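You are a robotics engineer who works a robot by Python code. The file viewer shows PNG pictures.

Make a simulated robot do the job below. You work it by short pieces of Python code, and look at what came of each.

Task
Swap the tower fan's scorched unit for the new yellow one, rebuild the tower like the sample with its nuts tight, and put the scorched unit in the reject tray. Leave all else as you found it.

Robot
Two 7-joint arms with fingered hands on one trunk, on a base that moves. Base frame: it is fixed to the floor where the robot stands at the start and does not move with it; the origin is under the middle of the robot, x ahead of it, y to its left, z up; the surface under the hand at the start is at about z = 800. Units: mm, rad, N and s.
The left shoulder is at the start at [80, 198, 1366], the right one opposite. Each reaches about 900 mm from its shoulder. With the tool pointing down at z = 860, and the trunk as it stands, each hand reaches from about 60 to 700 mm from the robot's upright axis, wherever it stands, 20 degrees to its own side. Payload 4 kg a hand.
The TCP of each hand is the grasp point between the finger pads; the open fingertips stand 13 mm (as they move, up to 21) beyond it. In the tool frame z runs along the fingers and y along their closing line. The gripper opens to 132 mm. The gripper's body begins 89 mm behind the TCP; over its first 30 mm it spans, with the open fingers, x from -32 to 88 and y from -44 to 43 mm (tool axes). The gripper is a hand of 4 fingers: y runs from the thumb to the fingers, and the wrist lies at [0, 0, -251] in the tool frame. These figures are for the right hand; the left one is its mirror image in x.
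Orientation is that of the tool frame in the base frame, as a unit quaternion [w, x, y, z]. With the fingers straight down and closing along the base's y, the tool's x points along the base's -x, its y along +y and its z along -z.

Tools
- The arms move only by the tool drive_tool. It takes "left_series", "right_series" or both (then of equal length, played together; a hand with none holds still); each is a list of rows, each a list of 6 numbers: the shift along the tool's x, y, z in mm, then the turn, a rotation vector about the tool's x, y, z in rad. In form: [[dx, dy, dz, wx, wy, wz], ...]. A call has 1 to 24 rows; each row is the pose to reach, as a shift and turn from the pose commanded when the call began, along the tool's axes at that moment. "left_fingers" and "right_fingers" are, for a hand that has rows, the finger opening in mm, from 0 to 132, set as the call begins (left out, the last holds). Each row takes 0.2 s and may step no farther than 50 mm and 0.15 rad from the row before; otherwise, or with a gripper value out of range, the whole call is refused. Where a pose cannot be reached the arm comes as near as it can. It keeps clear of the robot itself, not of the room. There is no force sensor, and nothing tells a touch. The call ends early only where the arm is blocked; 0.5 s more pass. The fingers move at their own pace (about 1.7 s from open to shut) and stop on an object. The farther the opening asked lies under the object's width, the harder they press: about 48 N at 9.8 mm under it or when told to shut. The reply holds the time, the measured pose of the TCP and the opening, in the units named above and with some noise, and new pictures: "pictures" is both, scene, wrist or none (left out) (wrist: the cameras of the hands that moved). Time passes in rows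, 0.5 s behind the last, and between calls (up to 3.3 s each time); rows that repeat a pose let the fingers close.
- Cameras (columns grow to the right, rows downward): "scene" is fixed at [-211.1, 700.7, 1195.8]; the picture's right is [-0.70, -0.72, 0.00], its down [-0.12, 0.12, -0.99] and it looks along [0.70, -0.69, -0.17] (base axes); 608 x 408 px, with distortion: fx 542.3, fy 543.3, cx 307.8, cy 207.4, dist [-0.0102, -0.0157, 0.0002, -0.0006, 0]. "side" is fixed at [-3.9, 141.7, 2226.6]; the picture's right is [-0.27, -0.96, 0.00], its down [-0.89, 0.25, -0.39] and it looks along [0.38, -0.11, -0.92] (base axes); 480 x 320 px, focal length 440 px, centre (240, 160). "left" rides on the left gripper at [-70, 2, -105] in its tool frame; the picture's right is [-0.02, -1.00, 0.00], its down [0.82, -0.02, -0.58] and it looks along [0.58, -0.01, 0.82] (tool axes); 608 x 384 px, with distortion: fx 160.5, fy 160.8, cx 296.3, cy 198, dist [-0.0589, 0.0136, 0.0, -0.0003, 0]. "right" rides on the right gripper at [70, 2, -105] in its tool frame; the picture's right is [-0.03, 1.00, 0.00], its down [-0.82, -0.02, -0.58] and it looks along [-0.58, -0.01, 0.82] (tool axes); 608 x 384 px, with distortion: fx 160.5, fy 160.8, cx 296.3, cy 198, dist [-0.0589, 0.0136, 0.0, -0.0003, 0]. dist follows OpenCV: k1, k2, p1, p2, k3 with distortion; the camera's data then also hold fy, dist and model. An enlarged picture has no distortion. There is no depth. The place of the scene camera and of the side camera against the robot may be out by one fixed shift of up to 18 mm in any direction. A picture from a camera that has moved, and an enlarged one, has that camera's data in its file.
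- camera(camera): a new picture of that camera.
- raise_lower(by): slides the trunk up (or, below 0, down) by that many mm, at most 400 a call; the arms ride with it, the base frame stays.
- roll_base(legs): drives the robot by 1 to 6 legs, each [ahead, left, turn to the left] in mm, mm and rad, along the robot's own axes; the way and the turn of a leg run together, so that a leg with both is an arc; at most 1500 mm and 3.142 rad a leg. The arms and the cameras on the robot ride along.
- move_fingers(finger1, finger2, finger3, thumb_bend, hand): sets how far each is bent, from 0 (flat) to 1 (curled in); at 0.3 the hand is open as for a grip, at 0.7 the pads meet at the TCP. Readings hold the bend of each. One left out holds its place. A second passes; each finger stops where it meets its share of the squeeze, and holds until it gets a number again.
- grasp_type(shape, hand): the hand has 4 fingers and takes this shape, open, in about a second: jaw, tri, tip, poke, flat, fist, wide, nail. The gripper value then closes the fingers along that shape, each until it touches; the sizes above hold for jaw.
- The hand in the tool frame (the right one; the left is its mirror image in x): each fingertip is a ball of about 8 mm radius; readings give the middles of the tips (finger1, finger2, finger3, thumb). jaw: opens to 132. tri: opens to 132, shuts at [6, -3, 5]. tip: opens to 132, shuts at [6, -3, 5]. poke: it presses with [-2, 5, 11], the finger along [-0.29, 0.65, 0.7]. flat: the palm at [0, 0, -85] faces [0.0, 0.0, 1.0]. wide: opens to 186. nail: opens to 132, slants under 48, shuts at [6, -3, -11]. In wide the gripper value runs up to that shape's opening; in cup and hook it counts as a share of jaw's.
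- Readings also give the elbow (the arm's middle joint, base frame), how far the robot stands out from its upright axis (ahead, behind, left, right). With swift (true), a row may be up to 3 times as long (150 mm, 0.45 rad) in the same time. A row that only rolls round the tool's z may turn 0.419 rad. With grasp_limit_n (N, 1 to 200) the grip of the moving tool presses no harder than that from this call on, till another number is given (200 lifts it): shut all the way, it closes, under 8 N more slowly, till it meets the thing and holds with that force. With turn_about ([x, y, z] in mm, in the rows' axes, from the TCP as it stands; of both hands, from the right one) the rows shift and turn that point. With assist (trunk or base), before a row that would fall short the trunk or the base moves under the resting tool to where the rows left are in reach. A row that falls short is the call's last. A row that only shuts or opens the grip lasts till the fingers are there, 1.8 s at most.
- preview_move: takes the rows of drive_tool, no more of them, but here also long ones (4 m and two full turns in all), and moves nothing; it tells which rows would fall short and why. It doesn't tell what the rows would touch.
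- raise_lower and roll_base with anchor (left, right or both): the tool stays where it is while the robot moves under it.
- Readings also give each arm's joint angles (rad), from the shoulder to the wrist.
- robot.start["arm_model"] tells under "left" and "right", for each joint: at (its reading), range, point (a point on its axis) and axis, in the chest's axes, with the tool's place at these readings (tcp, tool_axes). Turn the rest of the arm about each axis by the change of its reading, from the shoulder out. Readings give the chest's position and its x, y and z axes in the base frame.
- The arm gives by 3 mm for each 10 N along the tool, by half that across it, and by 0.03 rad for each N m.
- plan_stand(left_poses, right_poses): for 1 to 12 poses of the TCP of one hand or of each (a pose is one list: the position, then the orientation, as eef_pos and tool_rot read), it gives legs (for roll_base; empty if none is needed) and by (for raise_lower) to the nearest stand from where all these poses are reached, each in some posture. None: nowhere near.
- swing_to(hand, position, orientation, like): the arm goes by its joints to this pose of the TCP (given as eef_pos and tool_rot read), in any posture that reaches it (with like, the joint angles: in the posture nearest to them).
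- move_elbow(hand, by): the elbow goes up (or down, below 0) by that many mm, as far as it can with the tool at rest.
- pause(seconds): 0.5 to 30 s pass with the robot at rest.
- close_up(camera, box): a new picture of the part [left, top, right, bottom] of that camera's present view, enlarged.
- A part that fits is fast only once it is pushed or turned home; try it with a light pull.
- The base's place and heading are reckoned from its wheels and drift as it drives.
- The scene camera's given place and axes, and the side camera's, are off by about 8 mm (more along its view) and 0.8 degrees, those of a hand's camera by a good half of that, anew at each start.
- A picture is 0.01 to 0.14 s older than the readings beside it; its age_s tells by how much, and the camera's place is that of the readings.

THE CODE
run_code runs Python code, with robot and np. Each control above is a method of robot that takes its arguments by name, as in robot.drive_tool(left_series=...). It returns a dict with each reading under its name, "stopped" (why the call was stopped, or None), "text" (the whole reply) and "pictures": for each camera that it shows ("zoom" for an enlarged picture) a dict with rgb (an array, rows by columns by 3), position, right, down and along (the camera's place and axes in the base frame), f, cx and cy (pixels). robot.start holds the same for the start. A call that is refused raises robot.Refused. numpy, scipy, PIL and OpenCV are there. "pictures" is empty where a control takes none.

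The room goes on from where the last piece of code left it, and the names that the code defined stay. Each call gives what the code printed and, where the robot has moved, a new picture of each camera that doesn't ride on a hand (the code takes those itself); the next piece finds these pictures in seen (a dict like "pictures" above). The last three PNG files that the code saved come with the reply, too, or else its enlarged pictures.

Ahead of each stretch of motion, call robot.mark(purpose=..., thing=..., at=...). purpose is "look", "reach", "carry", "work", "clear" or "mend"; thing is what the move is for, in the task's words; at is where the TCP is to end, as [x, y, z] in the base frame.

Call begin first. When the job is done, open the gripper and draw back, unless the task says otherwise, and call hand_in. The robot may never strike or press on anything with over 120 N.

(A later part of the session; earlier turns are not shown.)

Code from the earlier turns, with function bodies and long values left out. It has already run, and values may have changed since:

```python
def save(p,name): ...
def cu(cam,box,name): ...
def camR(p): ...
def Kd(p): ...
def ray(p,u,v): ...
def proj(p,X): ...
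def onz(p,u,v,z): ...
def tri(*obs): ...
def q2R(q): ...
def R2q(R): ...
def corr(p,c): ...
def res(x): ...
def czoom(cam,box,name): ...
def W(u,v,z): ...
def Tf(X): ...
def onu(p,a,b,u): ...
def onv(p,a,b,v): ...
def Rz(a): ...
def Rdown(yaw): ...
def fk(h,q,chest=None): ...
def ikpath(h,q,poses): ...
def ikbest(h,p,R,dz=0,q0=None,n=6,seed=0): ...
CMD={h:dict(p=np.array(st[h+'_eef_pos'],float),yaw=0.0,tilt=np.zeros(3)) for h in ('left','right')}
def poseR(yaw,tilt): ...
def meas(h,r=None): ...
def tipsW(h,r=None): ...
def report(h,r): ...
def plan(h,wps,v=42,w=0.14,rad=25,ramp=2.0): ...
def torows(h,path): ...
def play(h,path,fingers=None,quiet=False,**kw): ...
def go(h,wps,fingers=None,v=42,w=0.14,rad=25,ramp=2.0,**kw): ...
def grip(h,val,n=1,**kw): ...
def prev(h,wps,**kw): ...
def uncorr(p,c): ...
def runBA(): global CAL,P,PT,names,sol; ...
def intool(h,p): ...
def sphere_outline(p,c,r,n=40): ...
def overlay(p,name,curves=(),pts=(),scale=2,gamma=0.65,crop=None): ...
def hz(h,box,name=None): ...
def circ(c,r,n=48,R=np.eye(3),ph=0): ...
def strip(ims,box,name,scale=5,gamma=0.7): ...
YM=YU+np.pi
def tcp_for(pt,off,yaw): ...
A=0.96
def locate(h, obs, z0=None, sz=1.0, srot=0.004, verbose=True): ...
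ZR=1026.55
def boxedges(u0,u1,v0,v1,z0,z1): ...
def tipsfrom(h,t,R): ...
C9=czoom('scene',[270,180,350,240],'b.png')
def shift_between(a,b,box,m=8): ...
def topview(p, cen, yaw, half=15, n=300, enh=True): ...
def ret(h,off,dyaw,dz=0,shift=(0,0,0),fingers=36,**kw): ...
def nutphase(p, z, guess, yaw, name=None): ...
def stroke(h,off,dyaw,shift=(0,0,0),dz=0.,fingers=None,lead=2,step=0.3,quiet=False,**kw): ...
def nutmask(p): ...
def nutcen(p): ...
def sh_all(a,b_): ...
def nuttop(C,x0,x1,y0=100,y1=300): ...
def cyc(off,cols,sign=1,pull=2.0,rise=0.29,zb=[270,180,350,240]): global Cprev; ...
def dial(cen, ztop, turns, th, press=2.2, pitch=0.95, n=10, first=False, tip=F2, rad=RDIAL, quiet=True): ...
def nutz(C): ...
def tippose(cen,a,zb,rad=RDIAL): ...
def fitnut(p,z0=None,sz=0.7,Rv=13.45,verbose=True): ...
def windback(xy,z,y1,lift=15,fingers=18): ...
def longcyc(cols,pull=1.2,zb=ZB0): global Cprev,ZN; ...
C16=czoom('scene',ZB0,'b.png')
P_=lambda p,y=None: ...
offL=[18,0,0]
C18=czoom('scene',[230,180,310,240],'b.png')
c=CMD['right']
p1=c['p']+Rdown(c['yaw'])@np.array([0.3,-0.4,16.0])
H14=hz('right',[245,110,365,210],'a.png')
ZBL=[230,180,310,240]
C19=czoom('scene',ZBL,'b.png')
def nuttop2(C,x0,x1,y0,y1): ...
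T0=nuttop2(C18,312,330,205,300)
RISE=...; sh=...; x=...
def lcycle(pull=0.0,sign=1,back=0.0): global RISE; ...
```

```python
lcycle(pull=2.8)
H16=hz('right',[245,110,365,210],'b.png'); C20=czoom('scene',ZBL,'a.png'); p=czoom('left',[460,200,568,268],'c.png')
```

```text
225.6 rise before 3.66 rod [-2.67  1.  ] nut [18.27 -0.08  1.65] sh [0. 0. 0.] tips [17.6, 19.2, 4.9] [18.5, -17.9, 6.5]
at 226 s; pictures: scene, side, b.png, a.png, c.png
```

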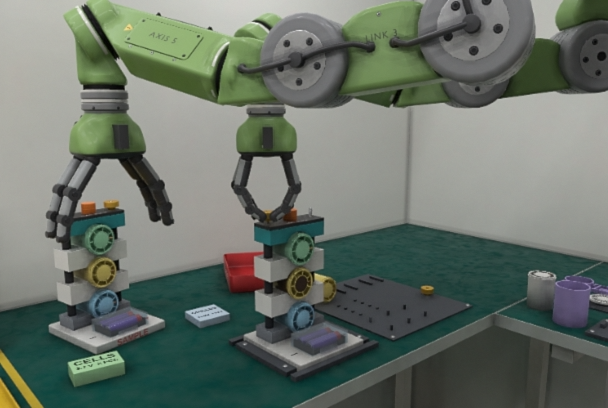

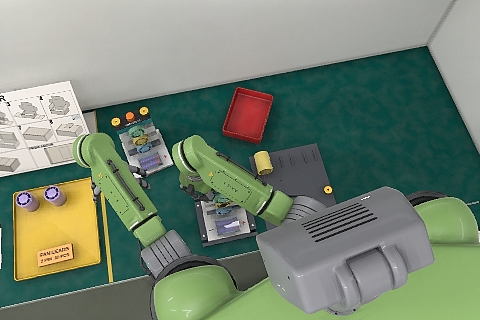

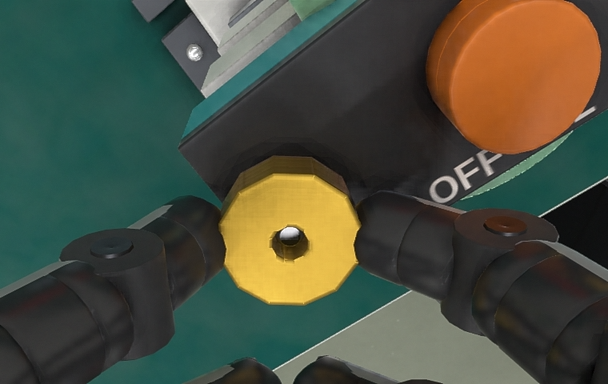

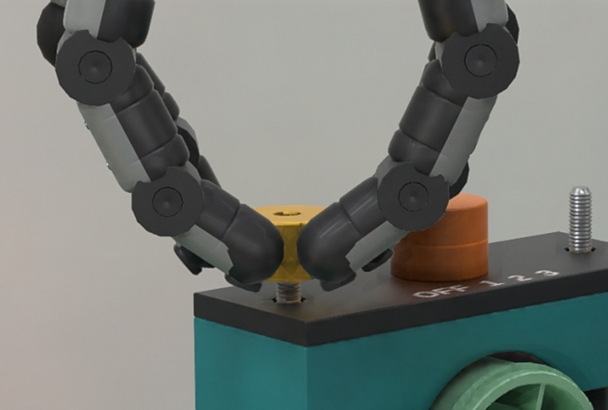

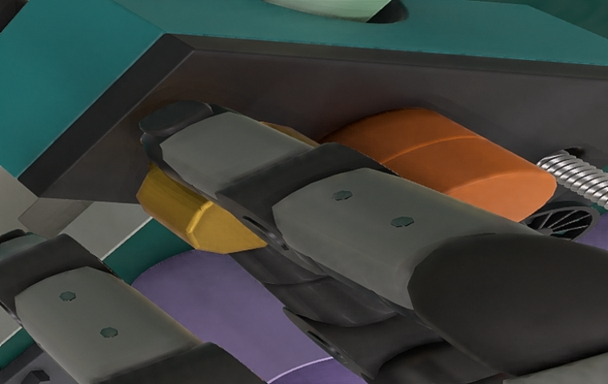

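```python
def liftgo(h,steps,wps,**kw):
    c=CMD[h]; c0=dict(c); pre=[np.r_[c['p']+[0,0,s],c['yaw'],c['tilt']] for s in steps]
    CMD[h]=dict(c,p=c['p']+[0,0,steps[-1]]); pk={k:kw.pop(k) for k in ('v','w','rad','ramp') if k in kw}
    rest=plan(h,wps,**pk); CMD[h]=c0
    return play(h,np.vstack([pre,rest]),**kw)
c=CMD['right']; NUT_L=np.array([403.,-181.,0]); tgt=tcp_for(NUT_L+[0,0,817.3],offL,YM)
robot.mark(purpose='carry',thing='left nut',at=list(tgt))
r=liftgo('right',[4,11],[(np.r_[c['p'][:2],1068],c['yaw']),(np.array([425,-70,1062.]),YM+0.2),(tgt+[0,0,90],YM),(tgt+[0,0,5],YM)],v=44,rad=40)
E6=czoom('scene',[365,275,445,329],'a.png'); E7=hz('right',[235,100,375,225],'b.png')
```

```text
right t=230.4 stop=None pos [ 403.1 -161.6  822.4] T[ -26.94 -251.51  822.4 ] err [-0.87  1.43  0.1 ] roterr(mrad) [-2.9  -2.75 -2.46] yaw 1.52 grip 16.5 q [-0.11 -0.43  0.79  1.13  2.58  1.79 -0.39] chest z 1432.9
   tips [[18.8, 18.7, 5.1], [-18.2, 7.2, 1.7], [-18.5, -7.0, 2.4], [18.5, -17.9, 6.5]] bend [0.64, 0.71, 0.71, 0.65]
at 230 s; pictures: scene, side, a.png, b.png
```

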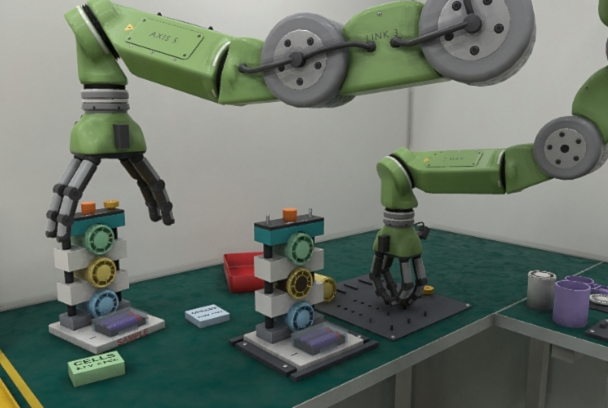

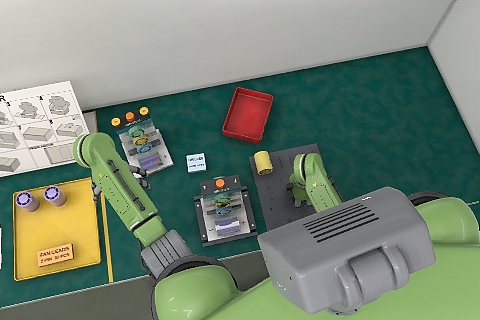

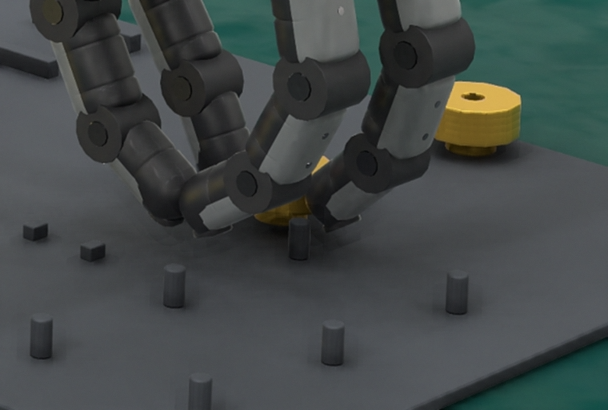

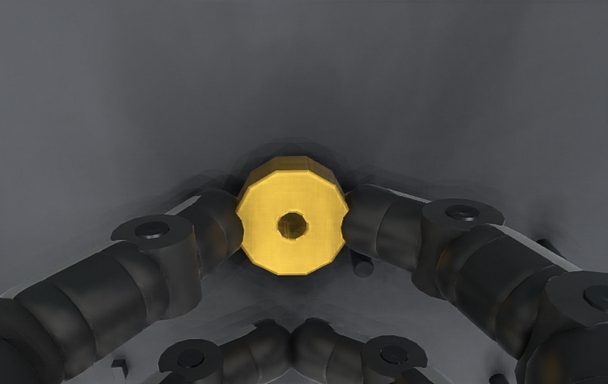

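```python
c=CMD['right']; r=go('right',[(c['p']-[0,0,3],None)],v=3,ramp=1); NUTL_TCP=dict(CMD['right'])
c=CMD['right']; robot.mark(purpose='clear',thing='left nut',at=list(c['p']+[0,0,30]))
play('right',[P_(c['p']),P_(c['p']),P_(c['p']+[0,0,6]),P_(c['p']+[0,0,25])],fingers=34,quiet=True)
E8=hz('right',[235,100,375,225],'c.png'); fitnut(E8)
tgt=W(0.5,0,1009)+[1,0,0]
robot.mark(purpose='reach',thing='cap',at=list(tgt))
c=CMD['right']
r=go('right',[(c['p']+[0,10,100],YM),(np.array([435,-70,1064.]),YM),(tgt+[0,0,52],YM),(tgt+[0,0,25],YM)],fingers=66,v=44,rad=45)
K1=hz('right',[215,60,385,260],'a.png'); C21=czoom('scene',[240,170,340,250],'b.png')
```

```text
right t=231.3 stop=None pos [ 404.8 -161.2  820.9] T[ -25.27 -251.02  820.9 ] err [0.83 1.83 1.6 ] roterr(mrad) [-2.9  -2.75 -2.46] yaw 1.52 grip 16.4 q [-0.11 -0.43  0.78  1.13  2.58  1.78 -0.39] chest z 1432.9
   tips [[17.8, 18.6, 4.7], [-18.2, 7.2, 1.7], [-18.5, -7.0, 2.4], [19.8, -18.0, 5.5]] bend [0.64, 0.71, 0.71, 0.65]
nut top in tool [16.04 -0.7  26.64] phase 15.2 rms 0.07
right t=236.2 stop=None pos [ 444.    87.4 1034.8] T[   0.43   -0.66 1034.8 ] err [-1.1  -0.66  0.8 ] roterr(mrad) [ 0.08  2.83 -2.46] yaw 1.52 grip 66.0 q [-0.67 -0.02  1.08  0.86  2.16  2.49 -0.26] chest z 1433.0
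   tips [[17.5, 40.7, 4.8], [-18.5, 41.0, 5.1], [-18.6, -41.0, 5.1], [18.0, -40.8, 5.8]] bend [0.5, 0.5, 0.5, 0.5]
at 236 s; pictures: scene, side, c.png, a.png, b.png
```

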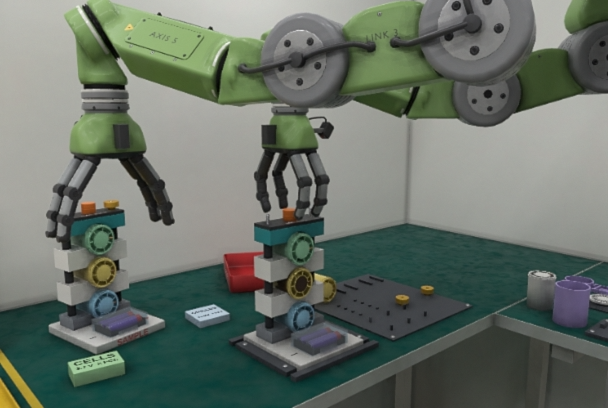

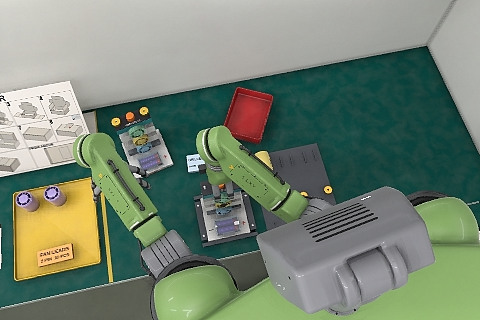

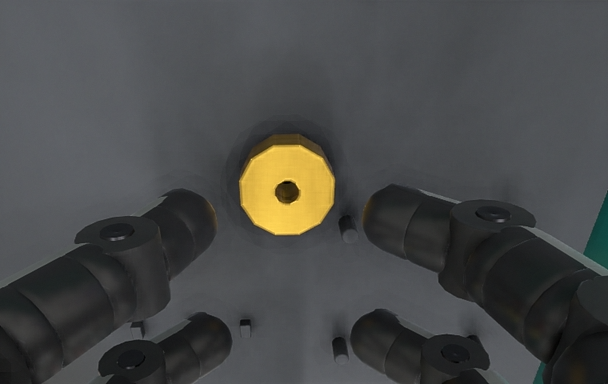

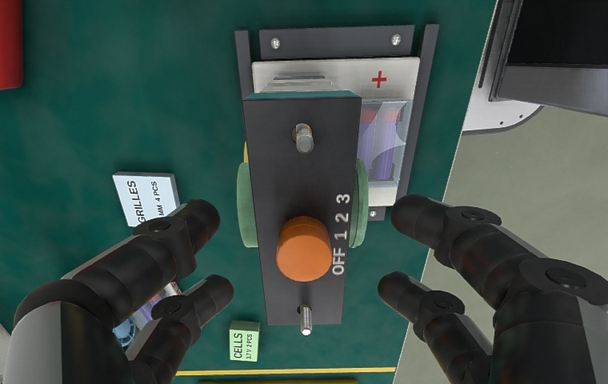

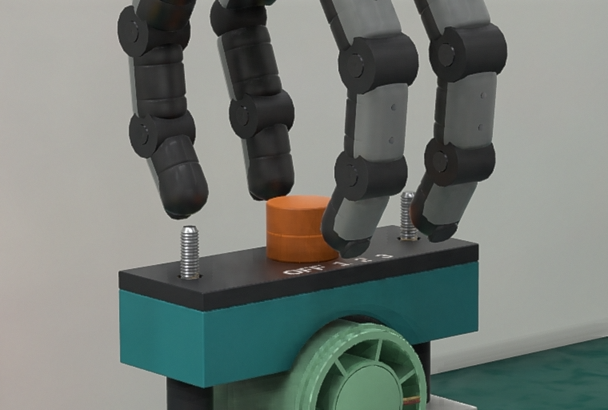

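```python
K2=hz('right',[265,95,335,155],'a.png'); K3=hz('right',[270,200,330,245],'b.png')
ZC=1010.0
t,R=locate('right',[(K1,(22,-57.4,ZC),243,99),(K1,(-22,-57.4,ZC),361,97),(K1,(22,57.4,ZC),267,324),(K1,(-22,57.4,ZC),343,323)],sz=2,srot=0.01)
print('rod tips in tool',onz(K1,305,145,t[2]-ZR),onz(K1,306,331,t[2]-ZR))
print('cap centre in tool',R.T@(np.array([0,0,ZC])-t))
for a,b in [(189,227),(409,193)]: print(onu(C21,a,b,0))
print(onu(C21,203,291,-22),onu(C21,479,243,-22))
```

```text
TCP in tower [  -0.54   -1.25 1034.03] minus cmd [-2.04 -1.31  0.03] rot mrad [-14.03  -0.91  -2.73] res [-1.   0.9  1.3 -0.4  0.1 -0.3 -0.7 -0.5]
rod tips in tool [43.55 -0.02  7.48] [-48.52   0.08   7.48]
cap centre in tool [-1.59 -0.52 24.01]
[  -0.     46.64 1026.51]
[   0.    -45.63 1026.17]
[ -22.     58.39 1011.44] [ -22.    -57.1  1010.98]
at 236 s; pictures: a.png, b.png
```

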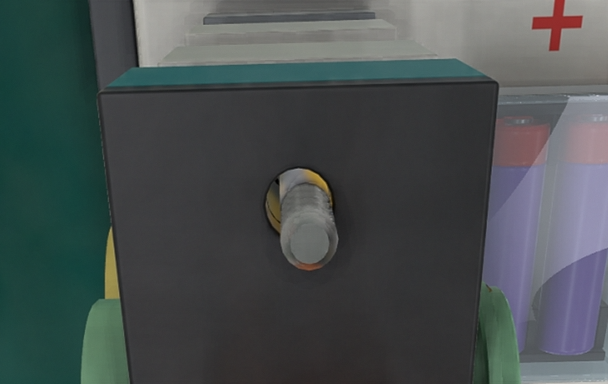

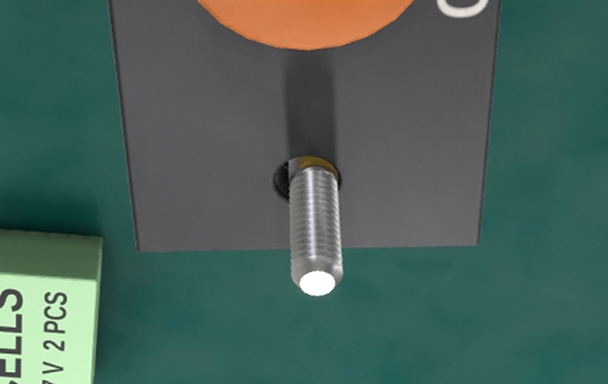

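```python
c=CMD['right']; p1=c['p']+Rdown(c['yaw'])@np.array([-2.0,-0.3,23.8])
r=go('right',[(p1,None)],v=12,ramp=1,quiet=True)
r=play('right',[P_(p1)]*3,fingers=34,grasp_limit_n=40)
K4=hz('right',[215,60,385,260],'a.png'); C22=czoom('scene',[240,170,340,250],'b.png'); CAP_TCP=dict(CMD['right'])
```

```text
right t=239.1 stop=None pos [ 445.6   90.6 1012.5] T[   1.86    2.62 1012.5 ] err [0.09 0.56 2.3 ] roterr(mrad) [ 1.45  1.38 -2.46] yaw 1.52 grip 40.0 q [-0.67 -0.01  1.03  0.86  2.24  2.39 -0.18] chest z 1432.7
   tips [[17.5, 26.7, 4.8], [-17.8, 27.3, 4.4], [-17.6, -25.7, 4.0], [18.5, -26.5, 3.8]] bend [0.59, 0.59, 0.6, 0.58]
at 239 s; pictures: scene, side, a.png, b.png
```

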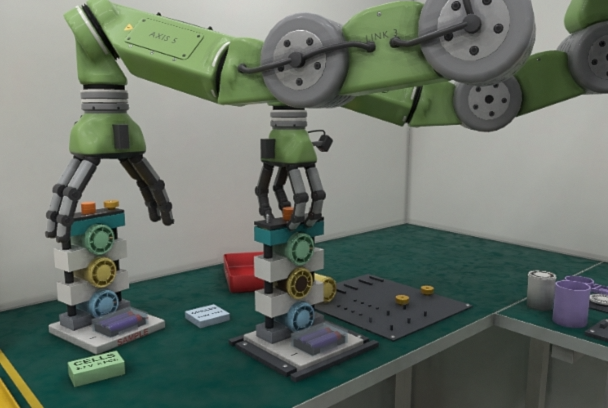

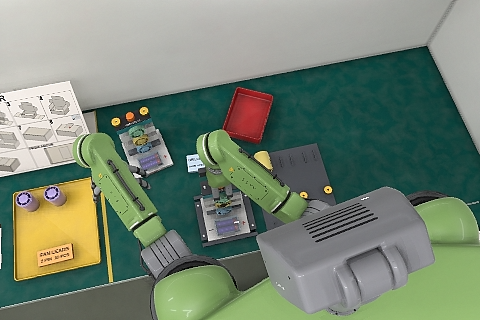

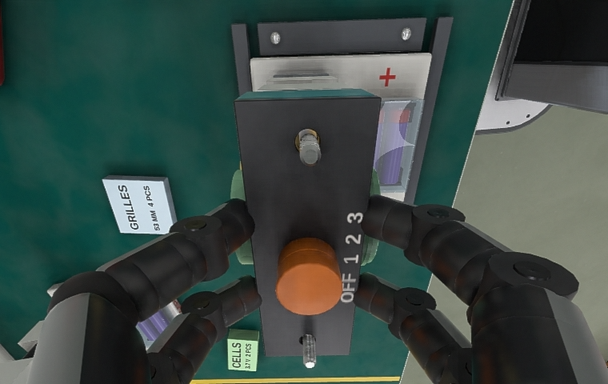

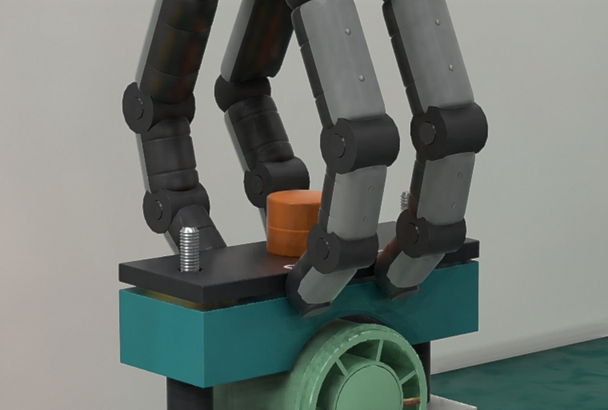

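```python
C23=czoom('scene',[250,208,300,242],'a.png'); overlay(C23,'a.png',gamma=0.6)
C24=czoom('scene',[282,205,332,239],'b.png'); overlay(C24,'b.png',gamma=0.6)
p=czoom('left',[455,185,575,260],'c.png'); overlay(p,'c.png',gamma=0.6)
```

```text
at 239 s; pictures: a.png, b.png, c.png
```

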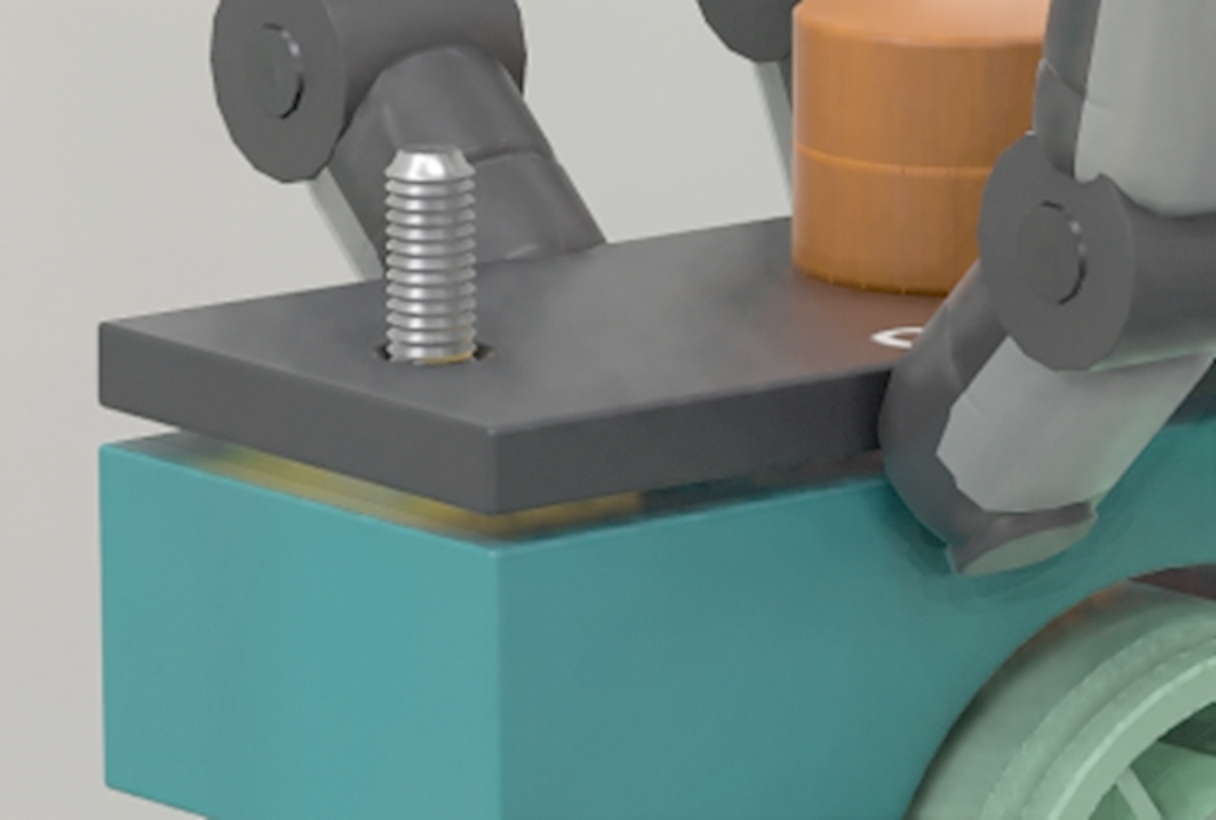

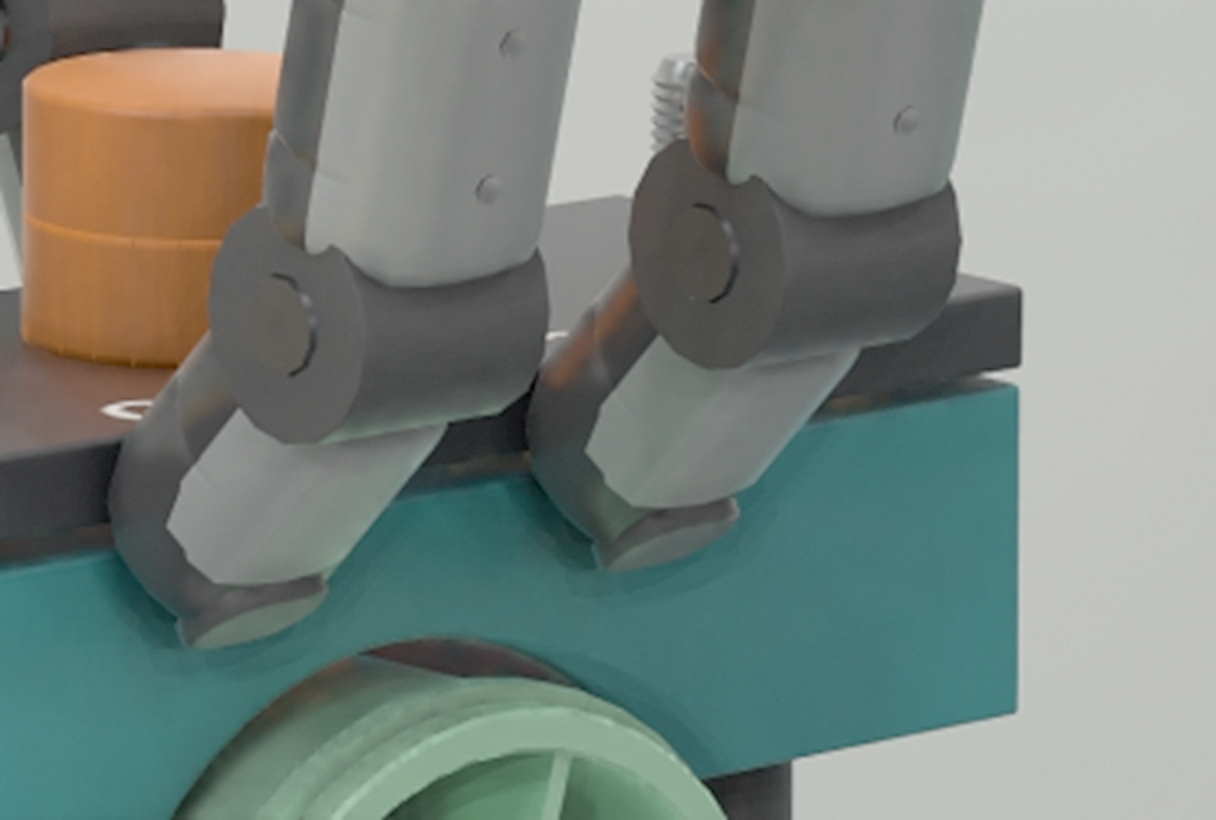

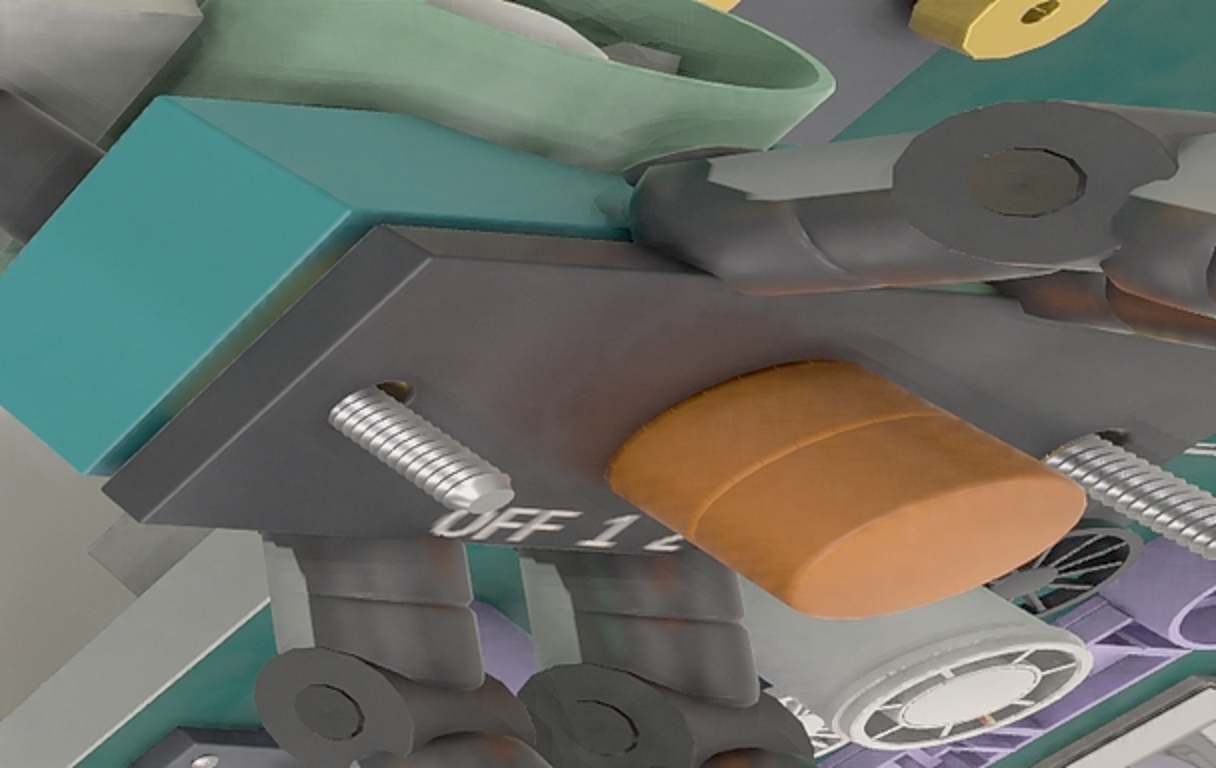

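```python
print('plate top',onu(C23,492/2,428/2,-22),'plate bottom',onu(C23,492/2,513/2,-22),'teal top',onu(C23,497/2,550/2,-22))
print('nail tip',onu(C23,965/2,572/2,-27),'ball',onu(C23,1000/2,440/2,-26.5))
print('arc top',onu(C24,440/2,638/2,-22),'unit rim top',onu(C24,520/2,680/2,-30))
tw=tipsW('right'); print(Tf(tw)); overlay(C24,'b.png',[sphere_outline(C24,t,8) for t in tw],proj(C24,list(tw)))
```

```text
plate top [ -22.     58.54 1013.14] plate bottom [ -22.     58.61 1007.52] teal top [ -22.     58.24 1005.  ]
nail tip [-27.    22.93 999.07] ball [ -26.5    19.44 1007.45]
arc top [-22.    -2.96 994.73] unit rim top [-30.    -3.17 993.17]
[[ -24.89  -14.81 1007.71]
 [ -25.41   20.49 1008.16]
 [  27.59   20.16 1008.49]
 [  28.3   -15.94 1008.64]]
at 239 s; pictures: b.png
```

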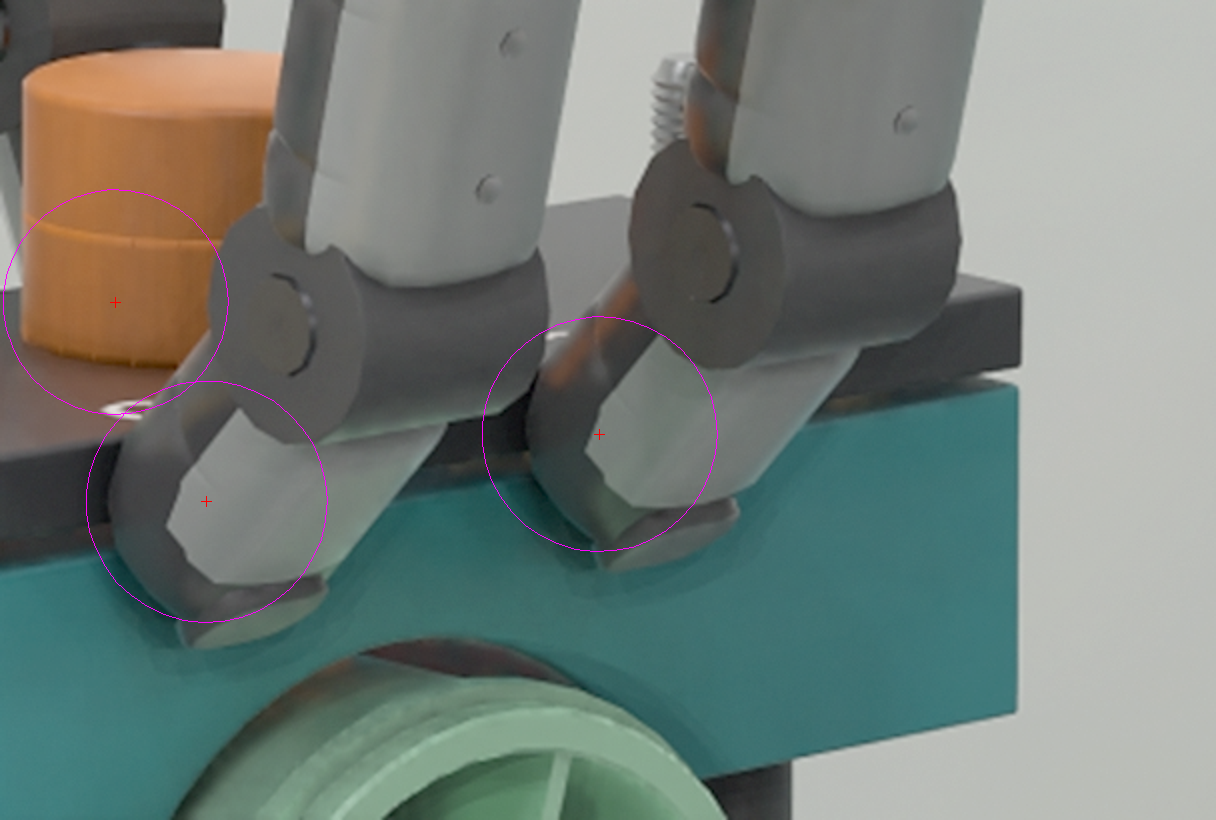

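```python
c=CMD['right']; p1=c['p']-[0,0,6.0]
robot.mark(purpose='mend',thing='cap',at=list(p1))
r=play('right',[P_(c['p']),P_(c['p']-[0,0,2]),P_(p1)],fingers=54,quiet=True)
C25=czoom('scene',[240,170,340,250],'c.png')
r=play('right',[P_(p1)]*3,fingers=34,grasp_limit_n=30); CAP_TCP=dict(CMD['right'])
K4=hz('right',[215,60,385,260],'a.png'); C26=czoom('scene',[250,200,330,255],'b.png')
```

```text
right t=242.4 stop=None pos [ 444.    89.5 1006.1] T[   0.32    1.44 1006.1 ] err [-1.51 -0.54  1.9 ] roterr(mrad) [ 1.45  1.38 -2.46] yaw 1.52 grip 39.5 q [-0.67 -0.01  1.01  0.87  2.25  2.37 -0.17] chest z 1432.7
   tips [[17.9, 27.5, 3.9], [-18.0, 26.9, 4.1], [-18.1, -25.6, 3.7], [17.9, -25.2, 3.6]] bend [0.59, 0.59, 0.6, 0.58]
at 243 s; pictures: scene, side, c.png, a.png, b.png
```

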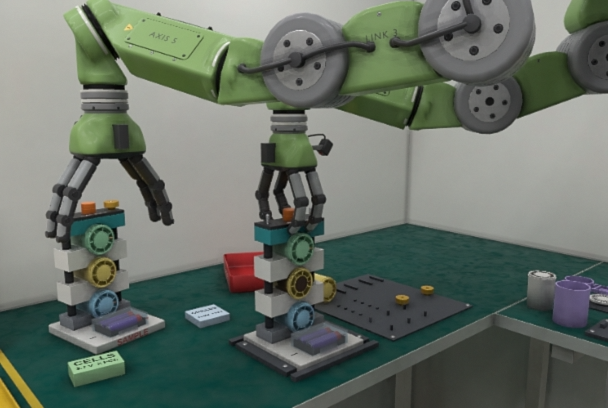

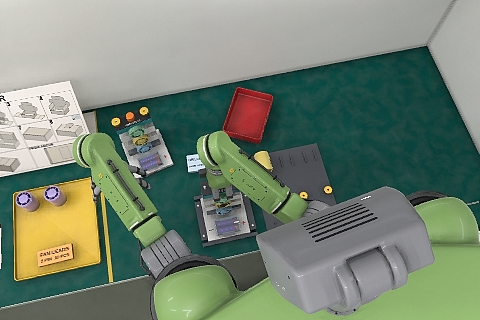

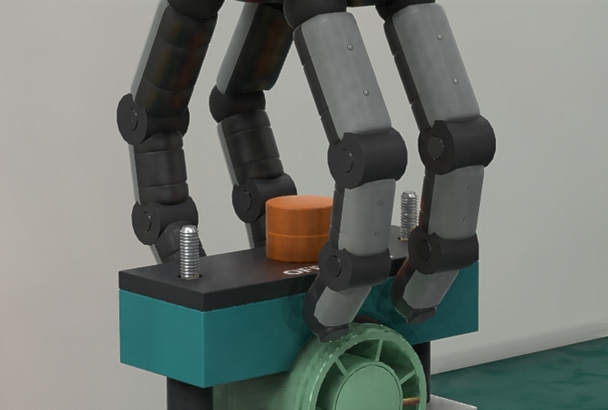

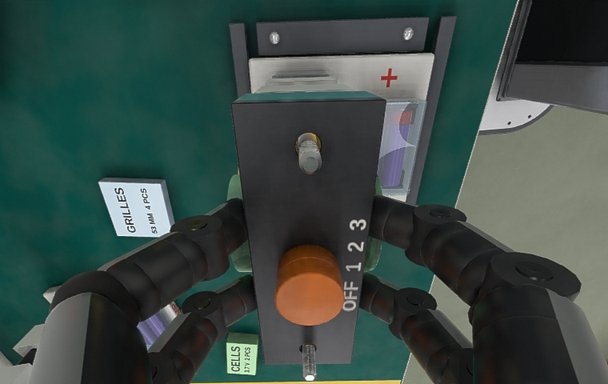

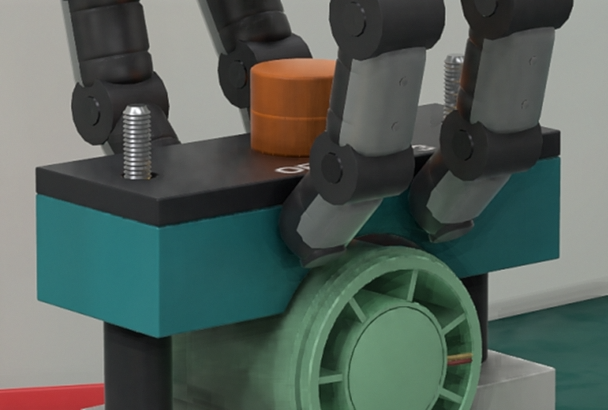

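```python
c=CMD['right']; robot.mark(purpose='carry',thing='cap',at=list(c['p']+[0,0,58]))
r=play('right',[P_(c['p']+[0,0,s]) for s in (2,6,12,18)])
C27=czoom('scene',[240,180,340,270],'b.png'); K5=hz('right',[215,60,385,260],'a.png')
```

```text
right t=243.8 stop=None pos [ 445.4   88.4 1023.3] T[   1.77    0.41 1023.3 ] err [-0.11 -1.64  1.1 ] roterr(mrad) [ 1.45  1.38 -1.08] yaw 1.52 grip 39.5 q [-0.67 -0.01  1.06  0.85  2.21  2.43 -0.21] chest z 1432.7
   tips [[17.9, 27.5, 3.9], [-18.0, 26.9, 4.1], [-18.1, -25.6, 3.7], [17.9, -25.2, 3.6]] bend [0.59, 0.59, 0.6, 0.58]
at 244 s; pictures: scene, side, b.png, a.png
```

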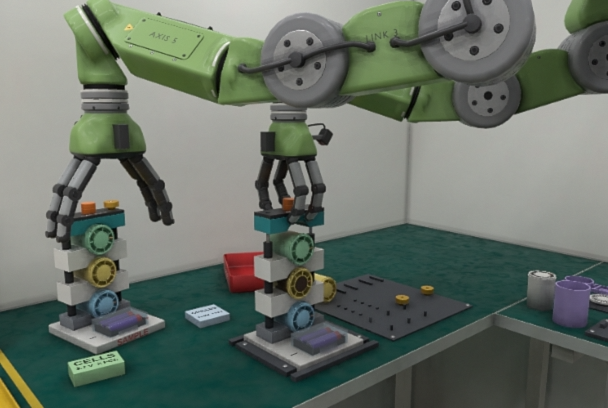

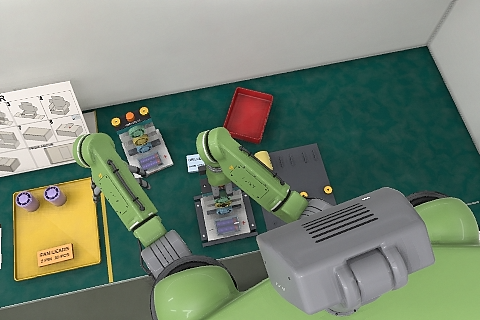

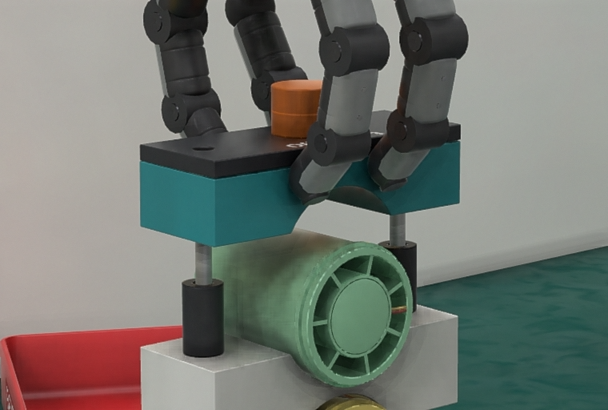

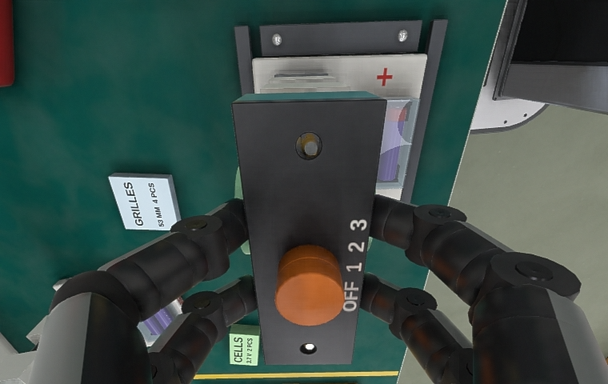

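```python
c=CMD['right']; CAP_MAT=np.array([456.,-226.,831.])
robot.mark(purpose='carry',thing='cap',at=list(CAP_MAT-[0,0,4]))
r=liftgo('right',[4,11,19,27,35],[(c['p']+[0,0,62],YM),(np.array([452,-110,1066.]),YM),(CAP_MAT+[0,0,90],YM),(CAP_MAT,YM)],v=34,rad=45,ramp=3)
E9=czoom('scene',[345,255,445,322],'a.png'); E10=hz('right',[215,60,385,260],'b.png'); C28=czoom('scene',[240,195,340,275],'c.png')
```

```text
right t=249.5 stop=None pos [ 454.5 -225.3  833. ] T[  27.83 -312.34  833.  ] err [-1.5  0.7  2. ] roterr(mrad) [-1.38  1.45 -1.08] yaw 1.52 grip 39.5 q [ 0.08 -0.28  0.85  0.92  2.59  1.78 -0.58] chest z 1431.7
   tips [[17.9, 27.5, 3.9], [-18.0, 26.9, 4.1], [-18.1, -25.6, 3.7], [17.9, -25.2, 3.6]] bend [0.59, 0.59, 0.6, 0.58]
at 250 s; pictures: scene, side, a.png, b.png, c.png
```

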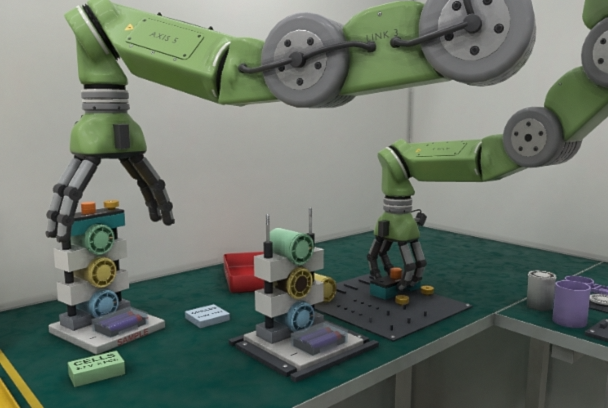

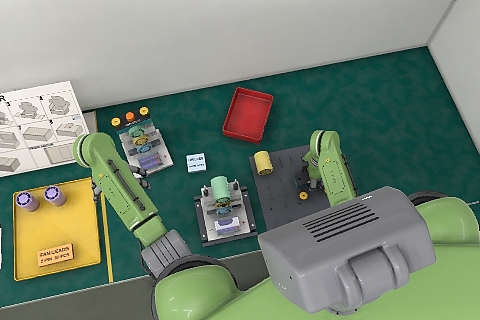

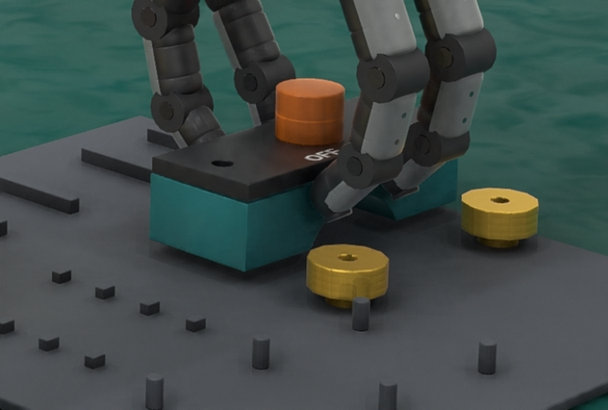

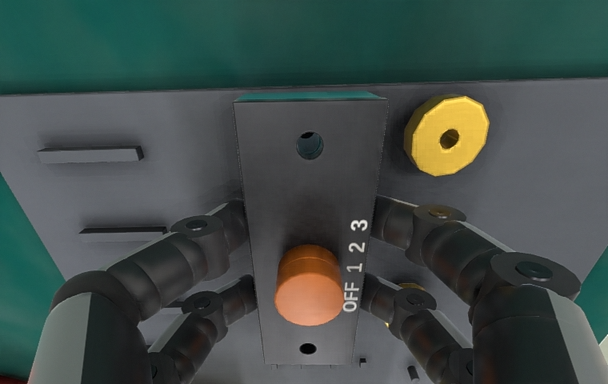

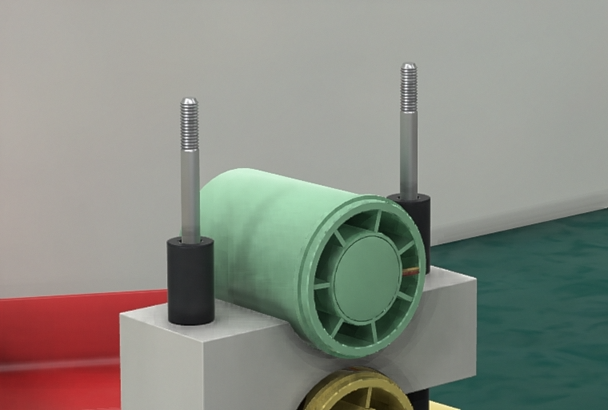

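```python
c=CMD['right']; r=go('right',[(c['p']-[0,0,5.2],None)],v=3,ramp=1); CAPM_TCP=dict(CMD['right'])
c=CMD['right']; robot.mark(purpose='clear',thing='cap',at=list(c['p']+[0,0,40]))
play('right',[P_(c['p']),P_(c['p']),P_(c['p']+[0,0,8]),P_(c['p']+[0,0,30])],fingers=56,quiet=True)
E11=hz('right',[215,60,385,260],'c.png'); E11c=dict(CMD['right'])
tgt=W(0.5,0,985)+[1.3,0.5,0]
robot.mark(purpose='reach',thing='green unit',at=list(tgt))
c=CMD['right']
r=go('right',[(c['p']+[0,10,110],YM),(np.array([445,-80,1062.]),YM),(tgt+[0,0,72],YM),(tgt+[0,0,30],YM)],fingers=92,v=44,rad=40)
K6=hz('right',[205,60,395,260],'a.png'); C29=czoom('scene',[235,110,355,280],'b.png')
```

```text
right t=250.6 stop=None pos [ 454.7 -225.5  827.9] T[  28.04 -312.52  827.9 ] err [-1.3  0.5  2.1] roterr(mrad) [-1.38  1.45 -2.46] yaw 1.52 grip 39.5 q [ 0.08 -0.27  0.83  0.9   2.6   1.76 -0.57] chest z 1433.2
   tips [[17.9, 27.5, 3.9], [-18.0, 26.9, 4.1], [-18.1, -25.6, 3.7], [17.9, -25.2, 3.6]] bend [0.59, 0.59, 0.6, 0.58]
right t=255.7 stop=None pos [ 444.8   88.6 1017.2] T[   1.16    0.58 1017.2 ] err [-0.6   0.04  2.2 ] roterr(mrad) [ 0.08  2.83 -1.08] yaw 1.52 grip 90.0 q [-0.67 -0.01  1.03  0.87  2.21  2.43 -0.2 ] chest z 1433.6
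   tips [[17.7, 54.0, 5.7], [-18.0, 53.9, 5.2], [-18.0, -53.7, 4.9], [18.3, -53.9, 4.2]] bend [0.42, 0.42, 0.42, 0.43]
at 256 s; pictures: scene, side, c.png, a.png, b.png
```

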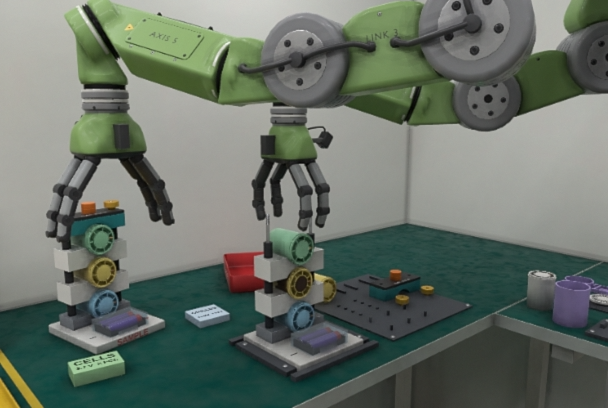

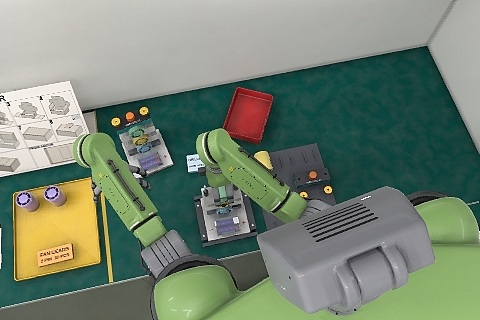

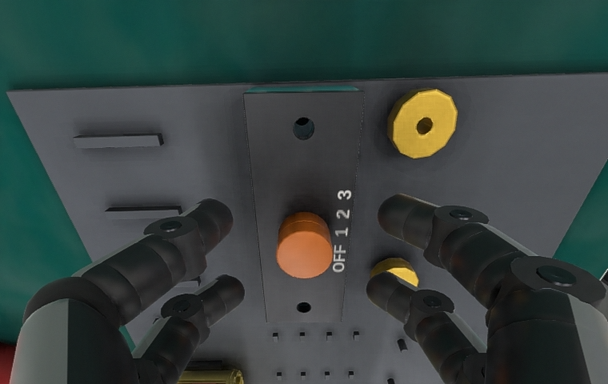

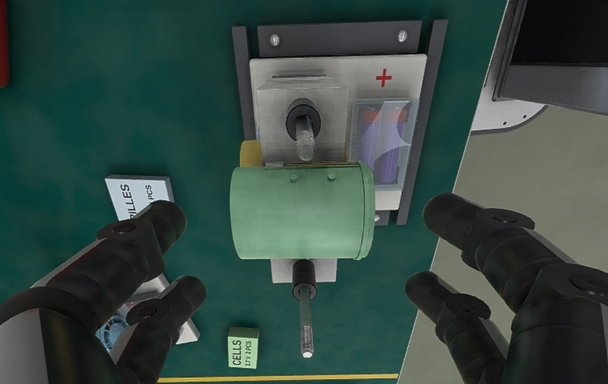

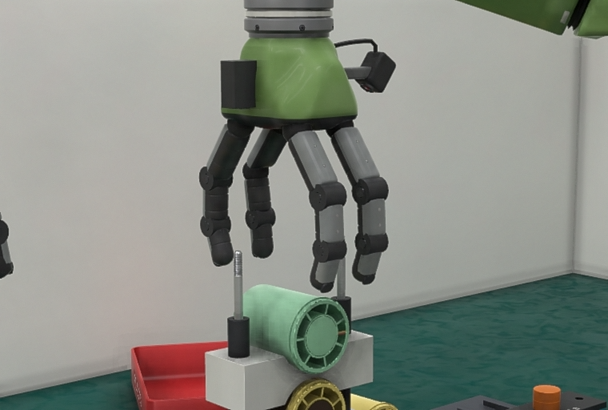

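```python
K7=hz('right',[265,130,345,200],'a.png'); C30=czoom('scene',[255,115,340,172],'b.png')
zt=1016.6
print('rods',onz(K6,306,154,zt-ZR),onz(K6,307,355,zt-ZR))
print('ends',onz(K6,230.5,200,25),onz(K6,375,200,25),'rim',onz(K6,364,200,24),onz(K6,369,200,24))
for n,a,b in [('dark box bottom',233,108),('dark box top',233,62),('camera bottom',375,93),('camera inner',360,75),('bracket',352,78)]:
    x=onu(C29,a,b,0); print(n,'v',x[1].round(1),'above TCP',(x[2]-zt).round(1))
print('hub',onv(C28,367,279,0.5))
```

```text
rods [45.12 -0.07 -9.95] [-46.02   0.18  -9.95]
ends [ 17.14 -32.81  25.  ] [15.81 31.41 25.  ] rim [16.33 26.29 24.  ] [16.29 28.49 24.  ]
dark box bottom v 49.2 above TCP 104.9
dark box top v 48.7 above TCP 134.5
camera bottom v -77.5 above TCP 108.6
camera inner v -62.9 above TCP 121.9
bracket v -55.3 above TCP 120.1
hub [-31.56   0.5  966.76]
at 256 s; pictures: a.png, b.png
```

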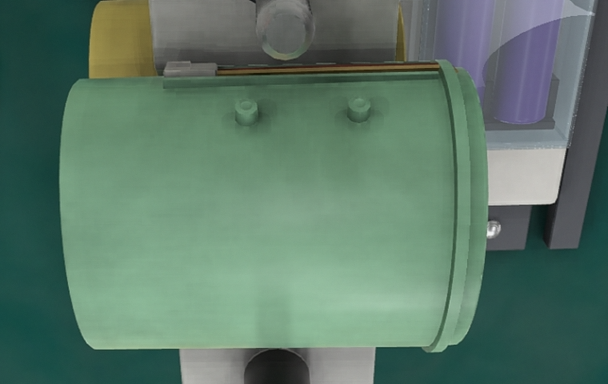

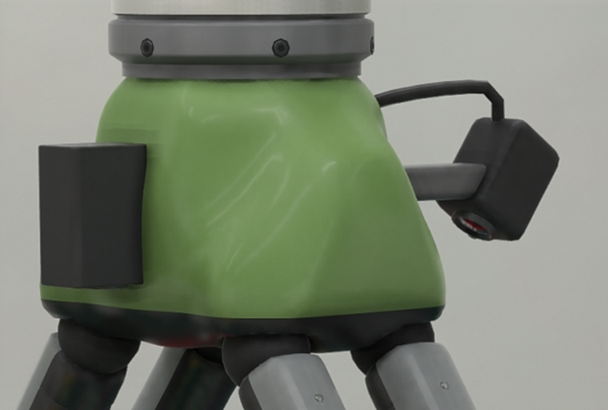

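```python
c=CMD['right']; p1=c['p']+Rdown(c['yaw'])@np.array([-0.4,-0.7,31.3])
r=go('right',[(p1,None)],v=14,ramp=1,fingers=84,quiet=True)
r=play('right',[P_(p1)]*3,fingers=54,grasp_limit_n=30); GREEN_TCP=dict(CMD['right'])
K8=hz('right',[205,60,395,260],'a.png'); C31=czoom('scene',[245,195,345,275],'b.png'); p=czoom('left',[440,150,580,240],'c.png')
```

```text
right t=258.4 stop=None pos [445.8  90.1 984.9] T[  2.08   2.13 984.9 ] err [-0.33  1.18  1.2 ] roterr(mrad) [-1.38  1.45 -1.08] yaw 1.52 grip 60.7 q [-0.67  0.01  0.92  0.91  2.29  2.32 -0.13] chest z 1431.1
   tips [[18.5, 39.7, 4.4], [-18.2, 38.8, 5.2], [-17.8, -38.2, 4.9], [17.4, -38.4, 5.4]] bend [0.51, 0.51, 0.52, 0.51]
at 258 s; pictures: scene, side, a.png, b.png, c.png
```

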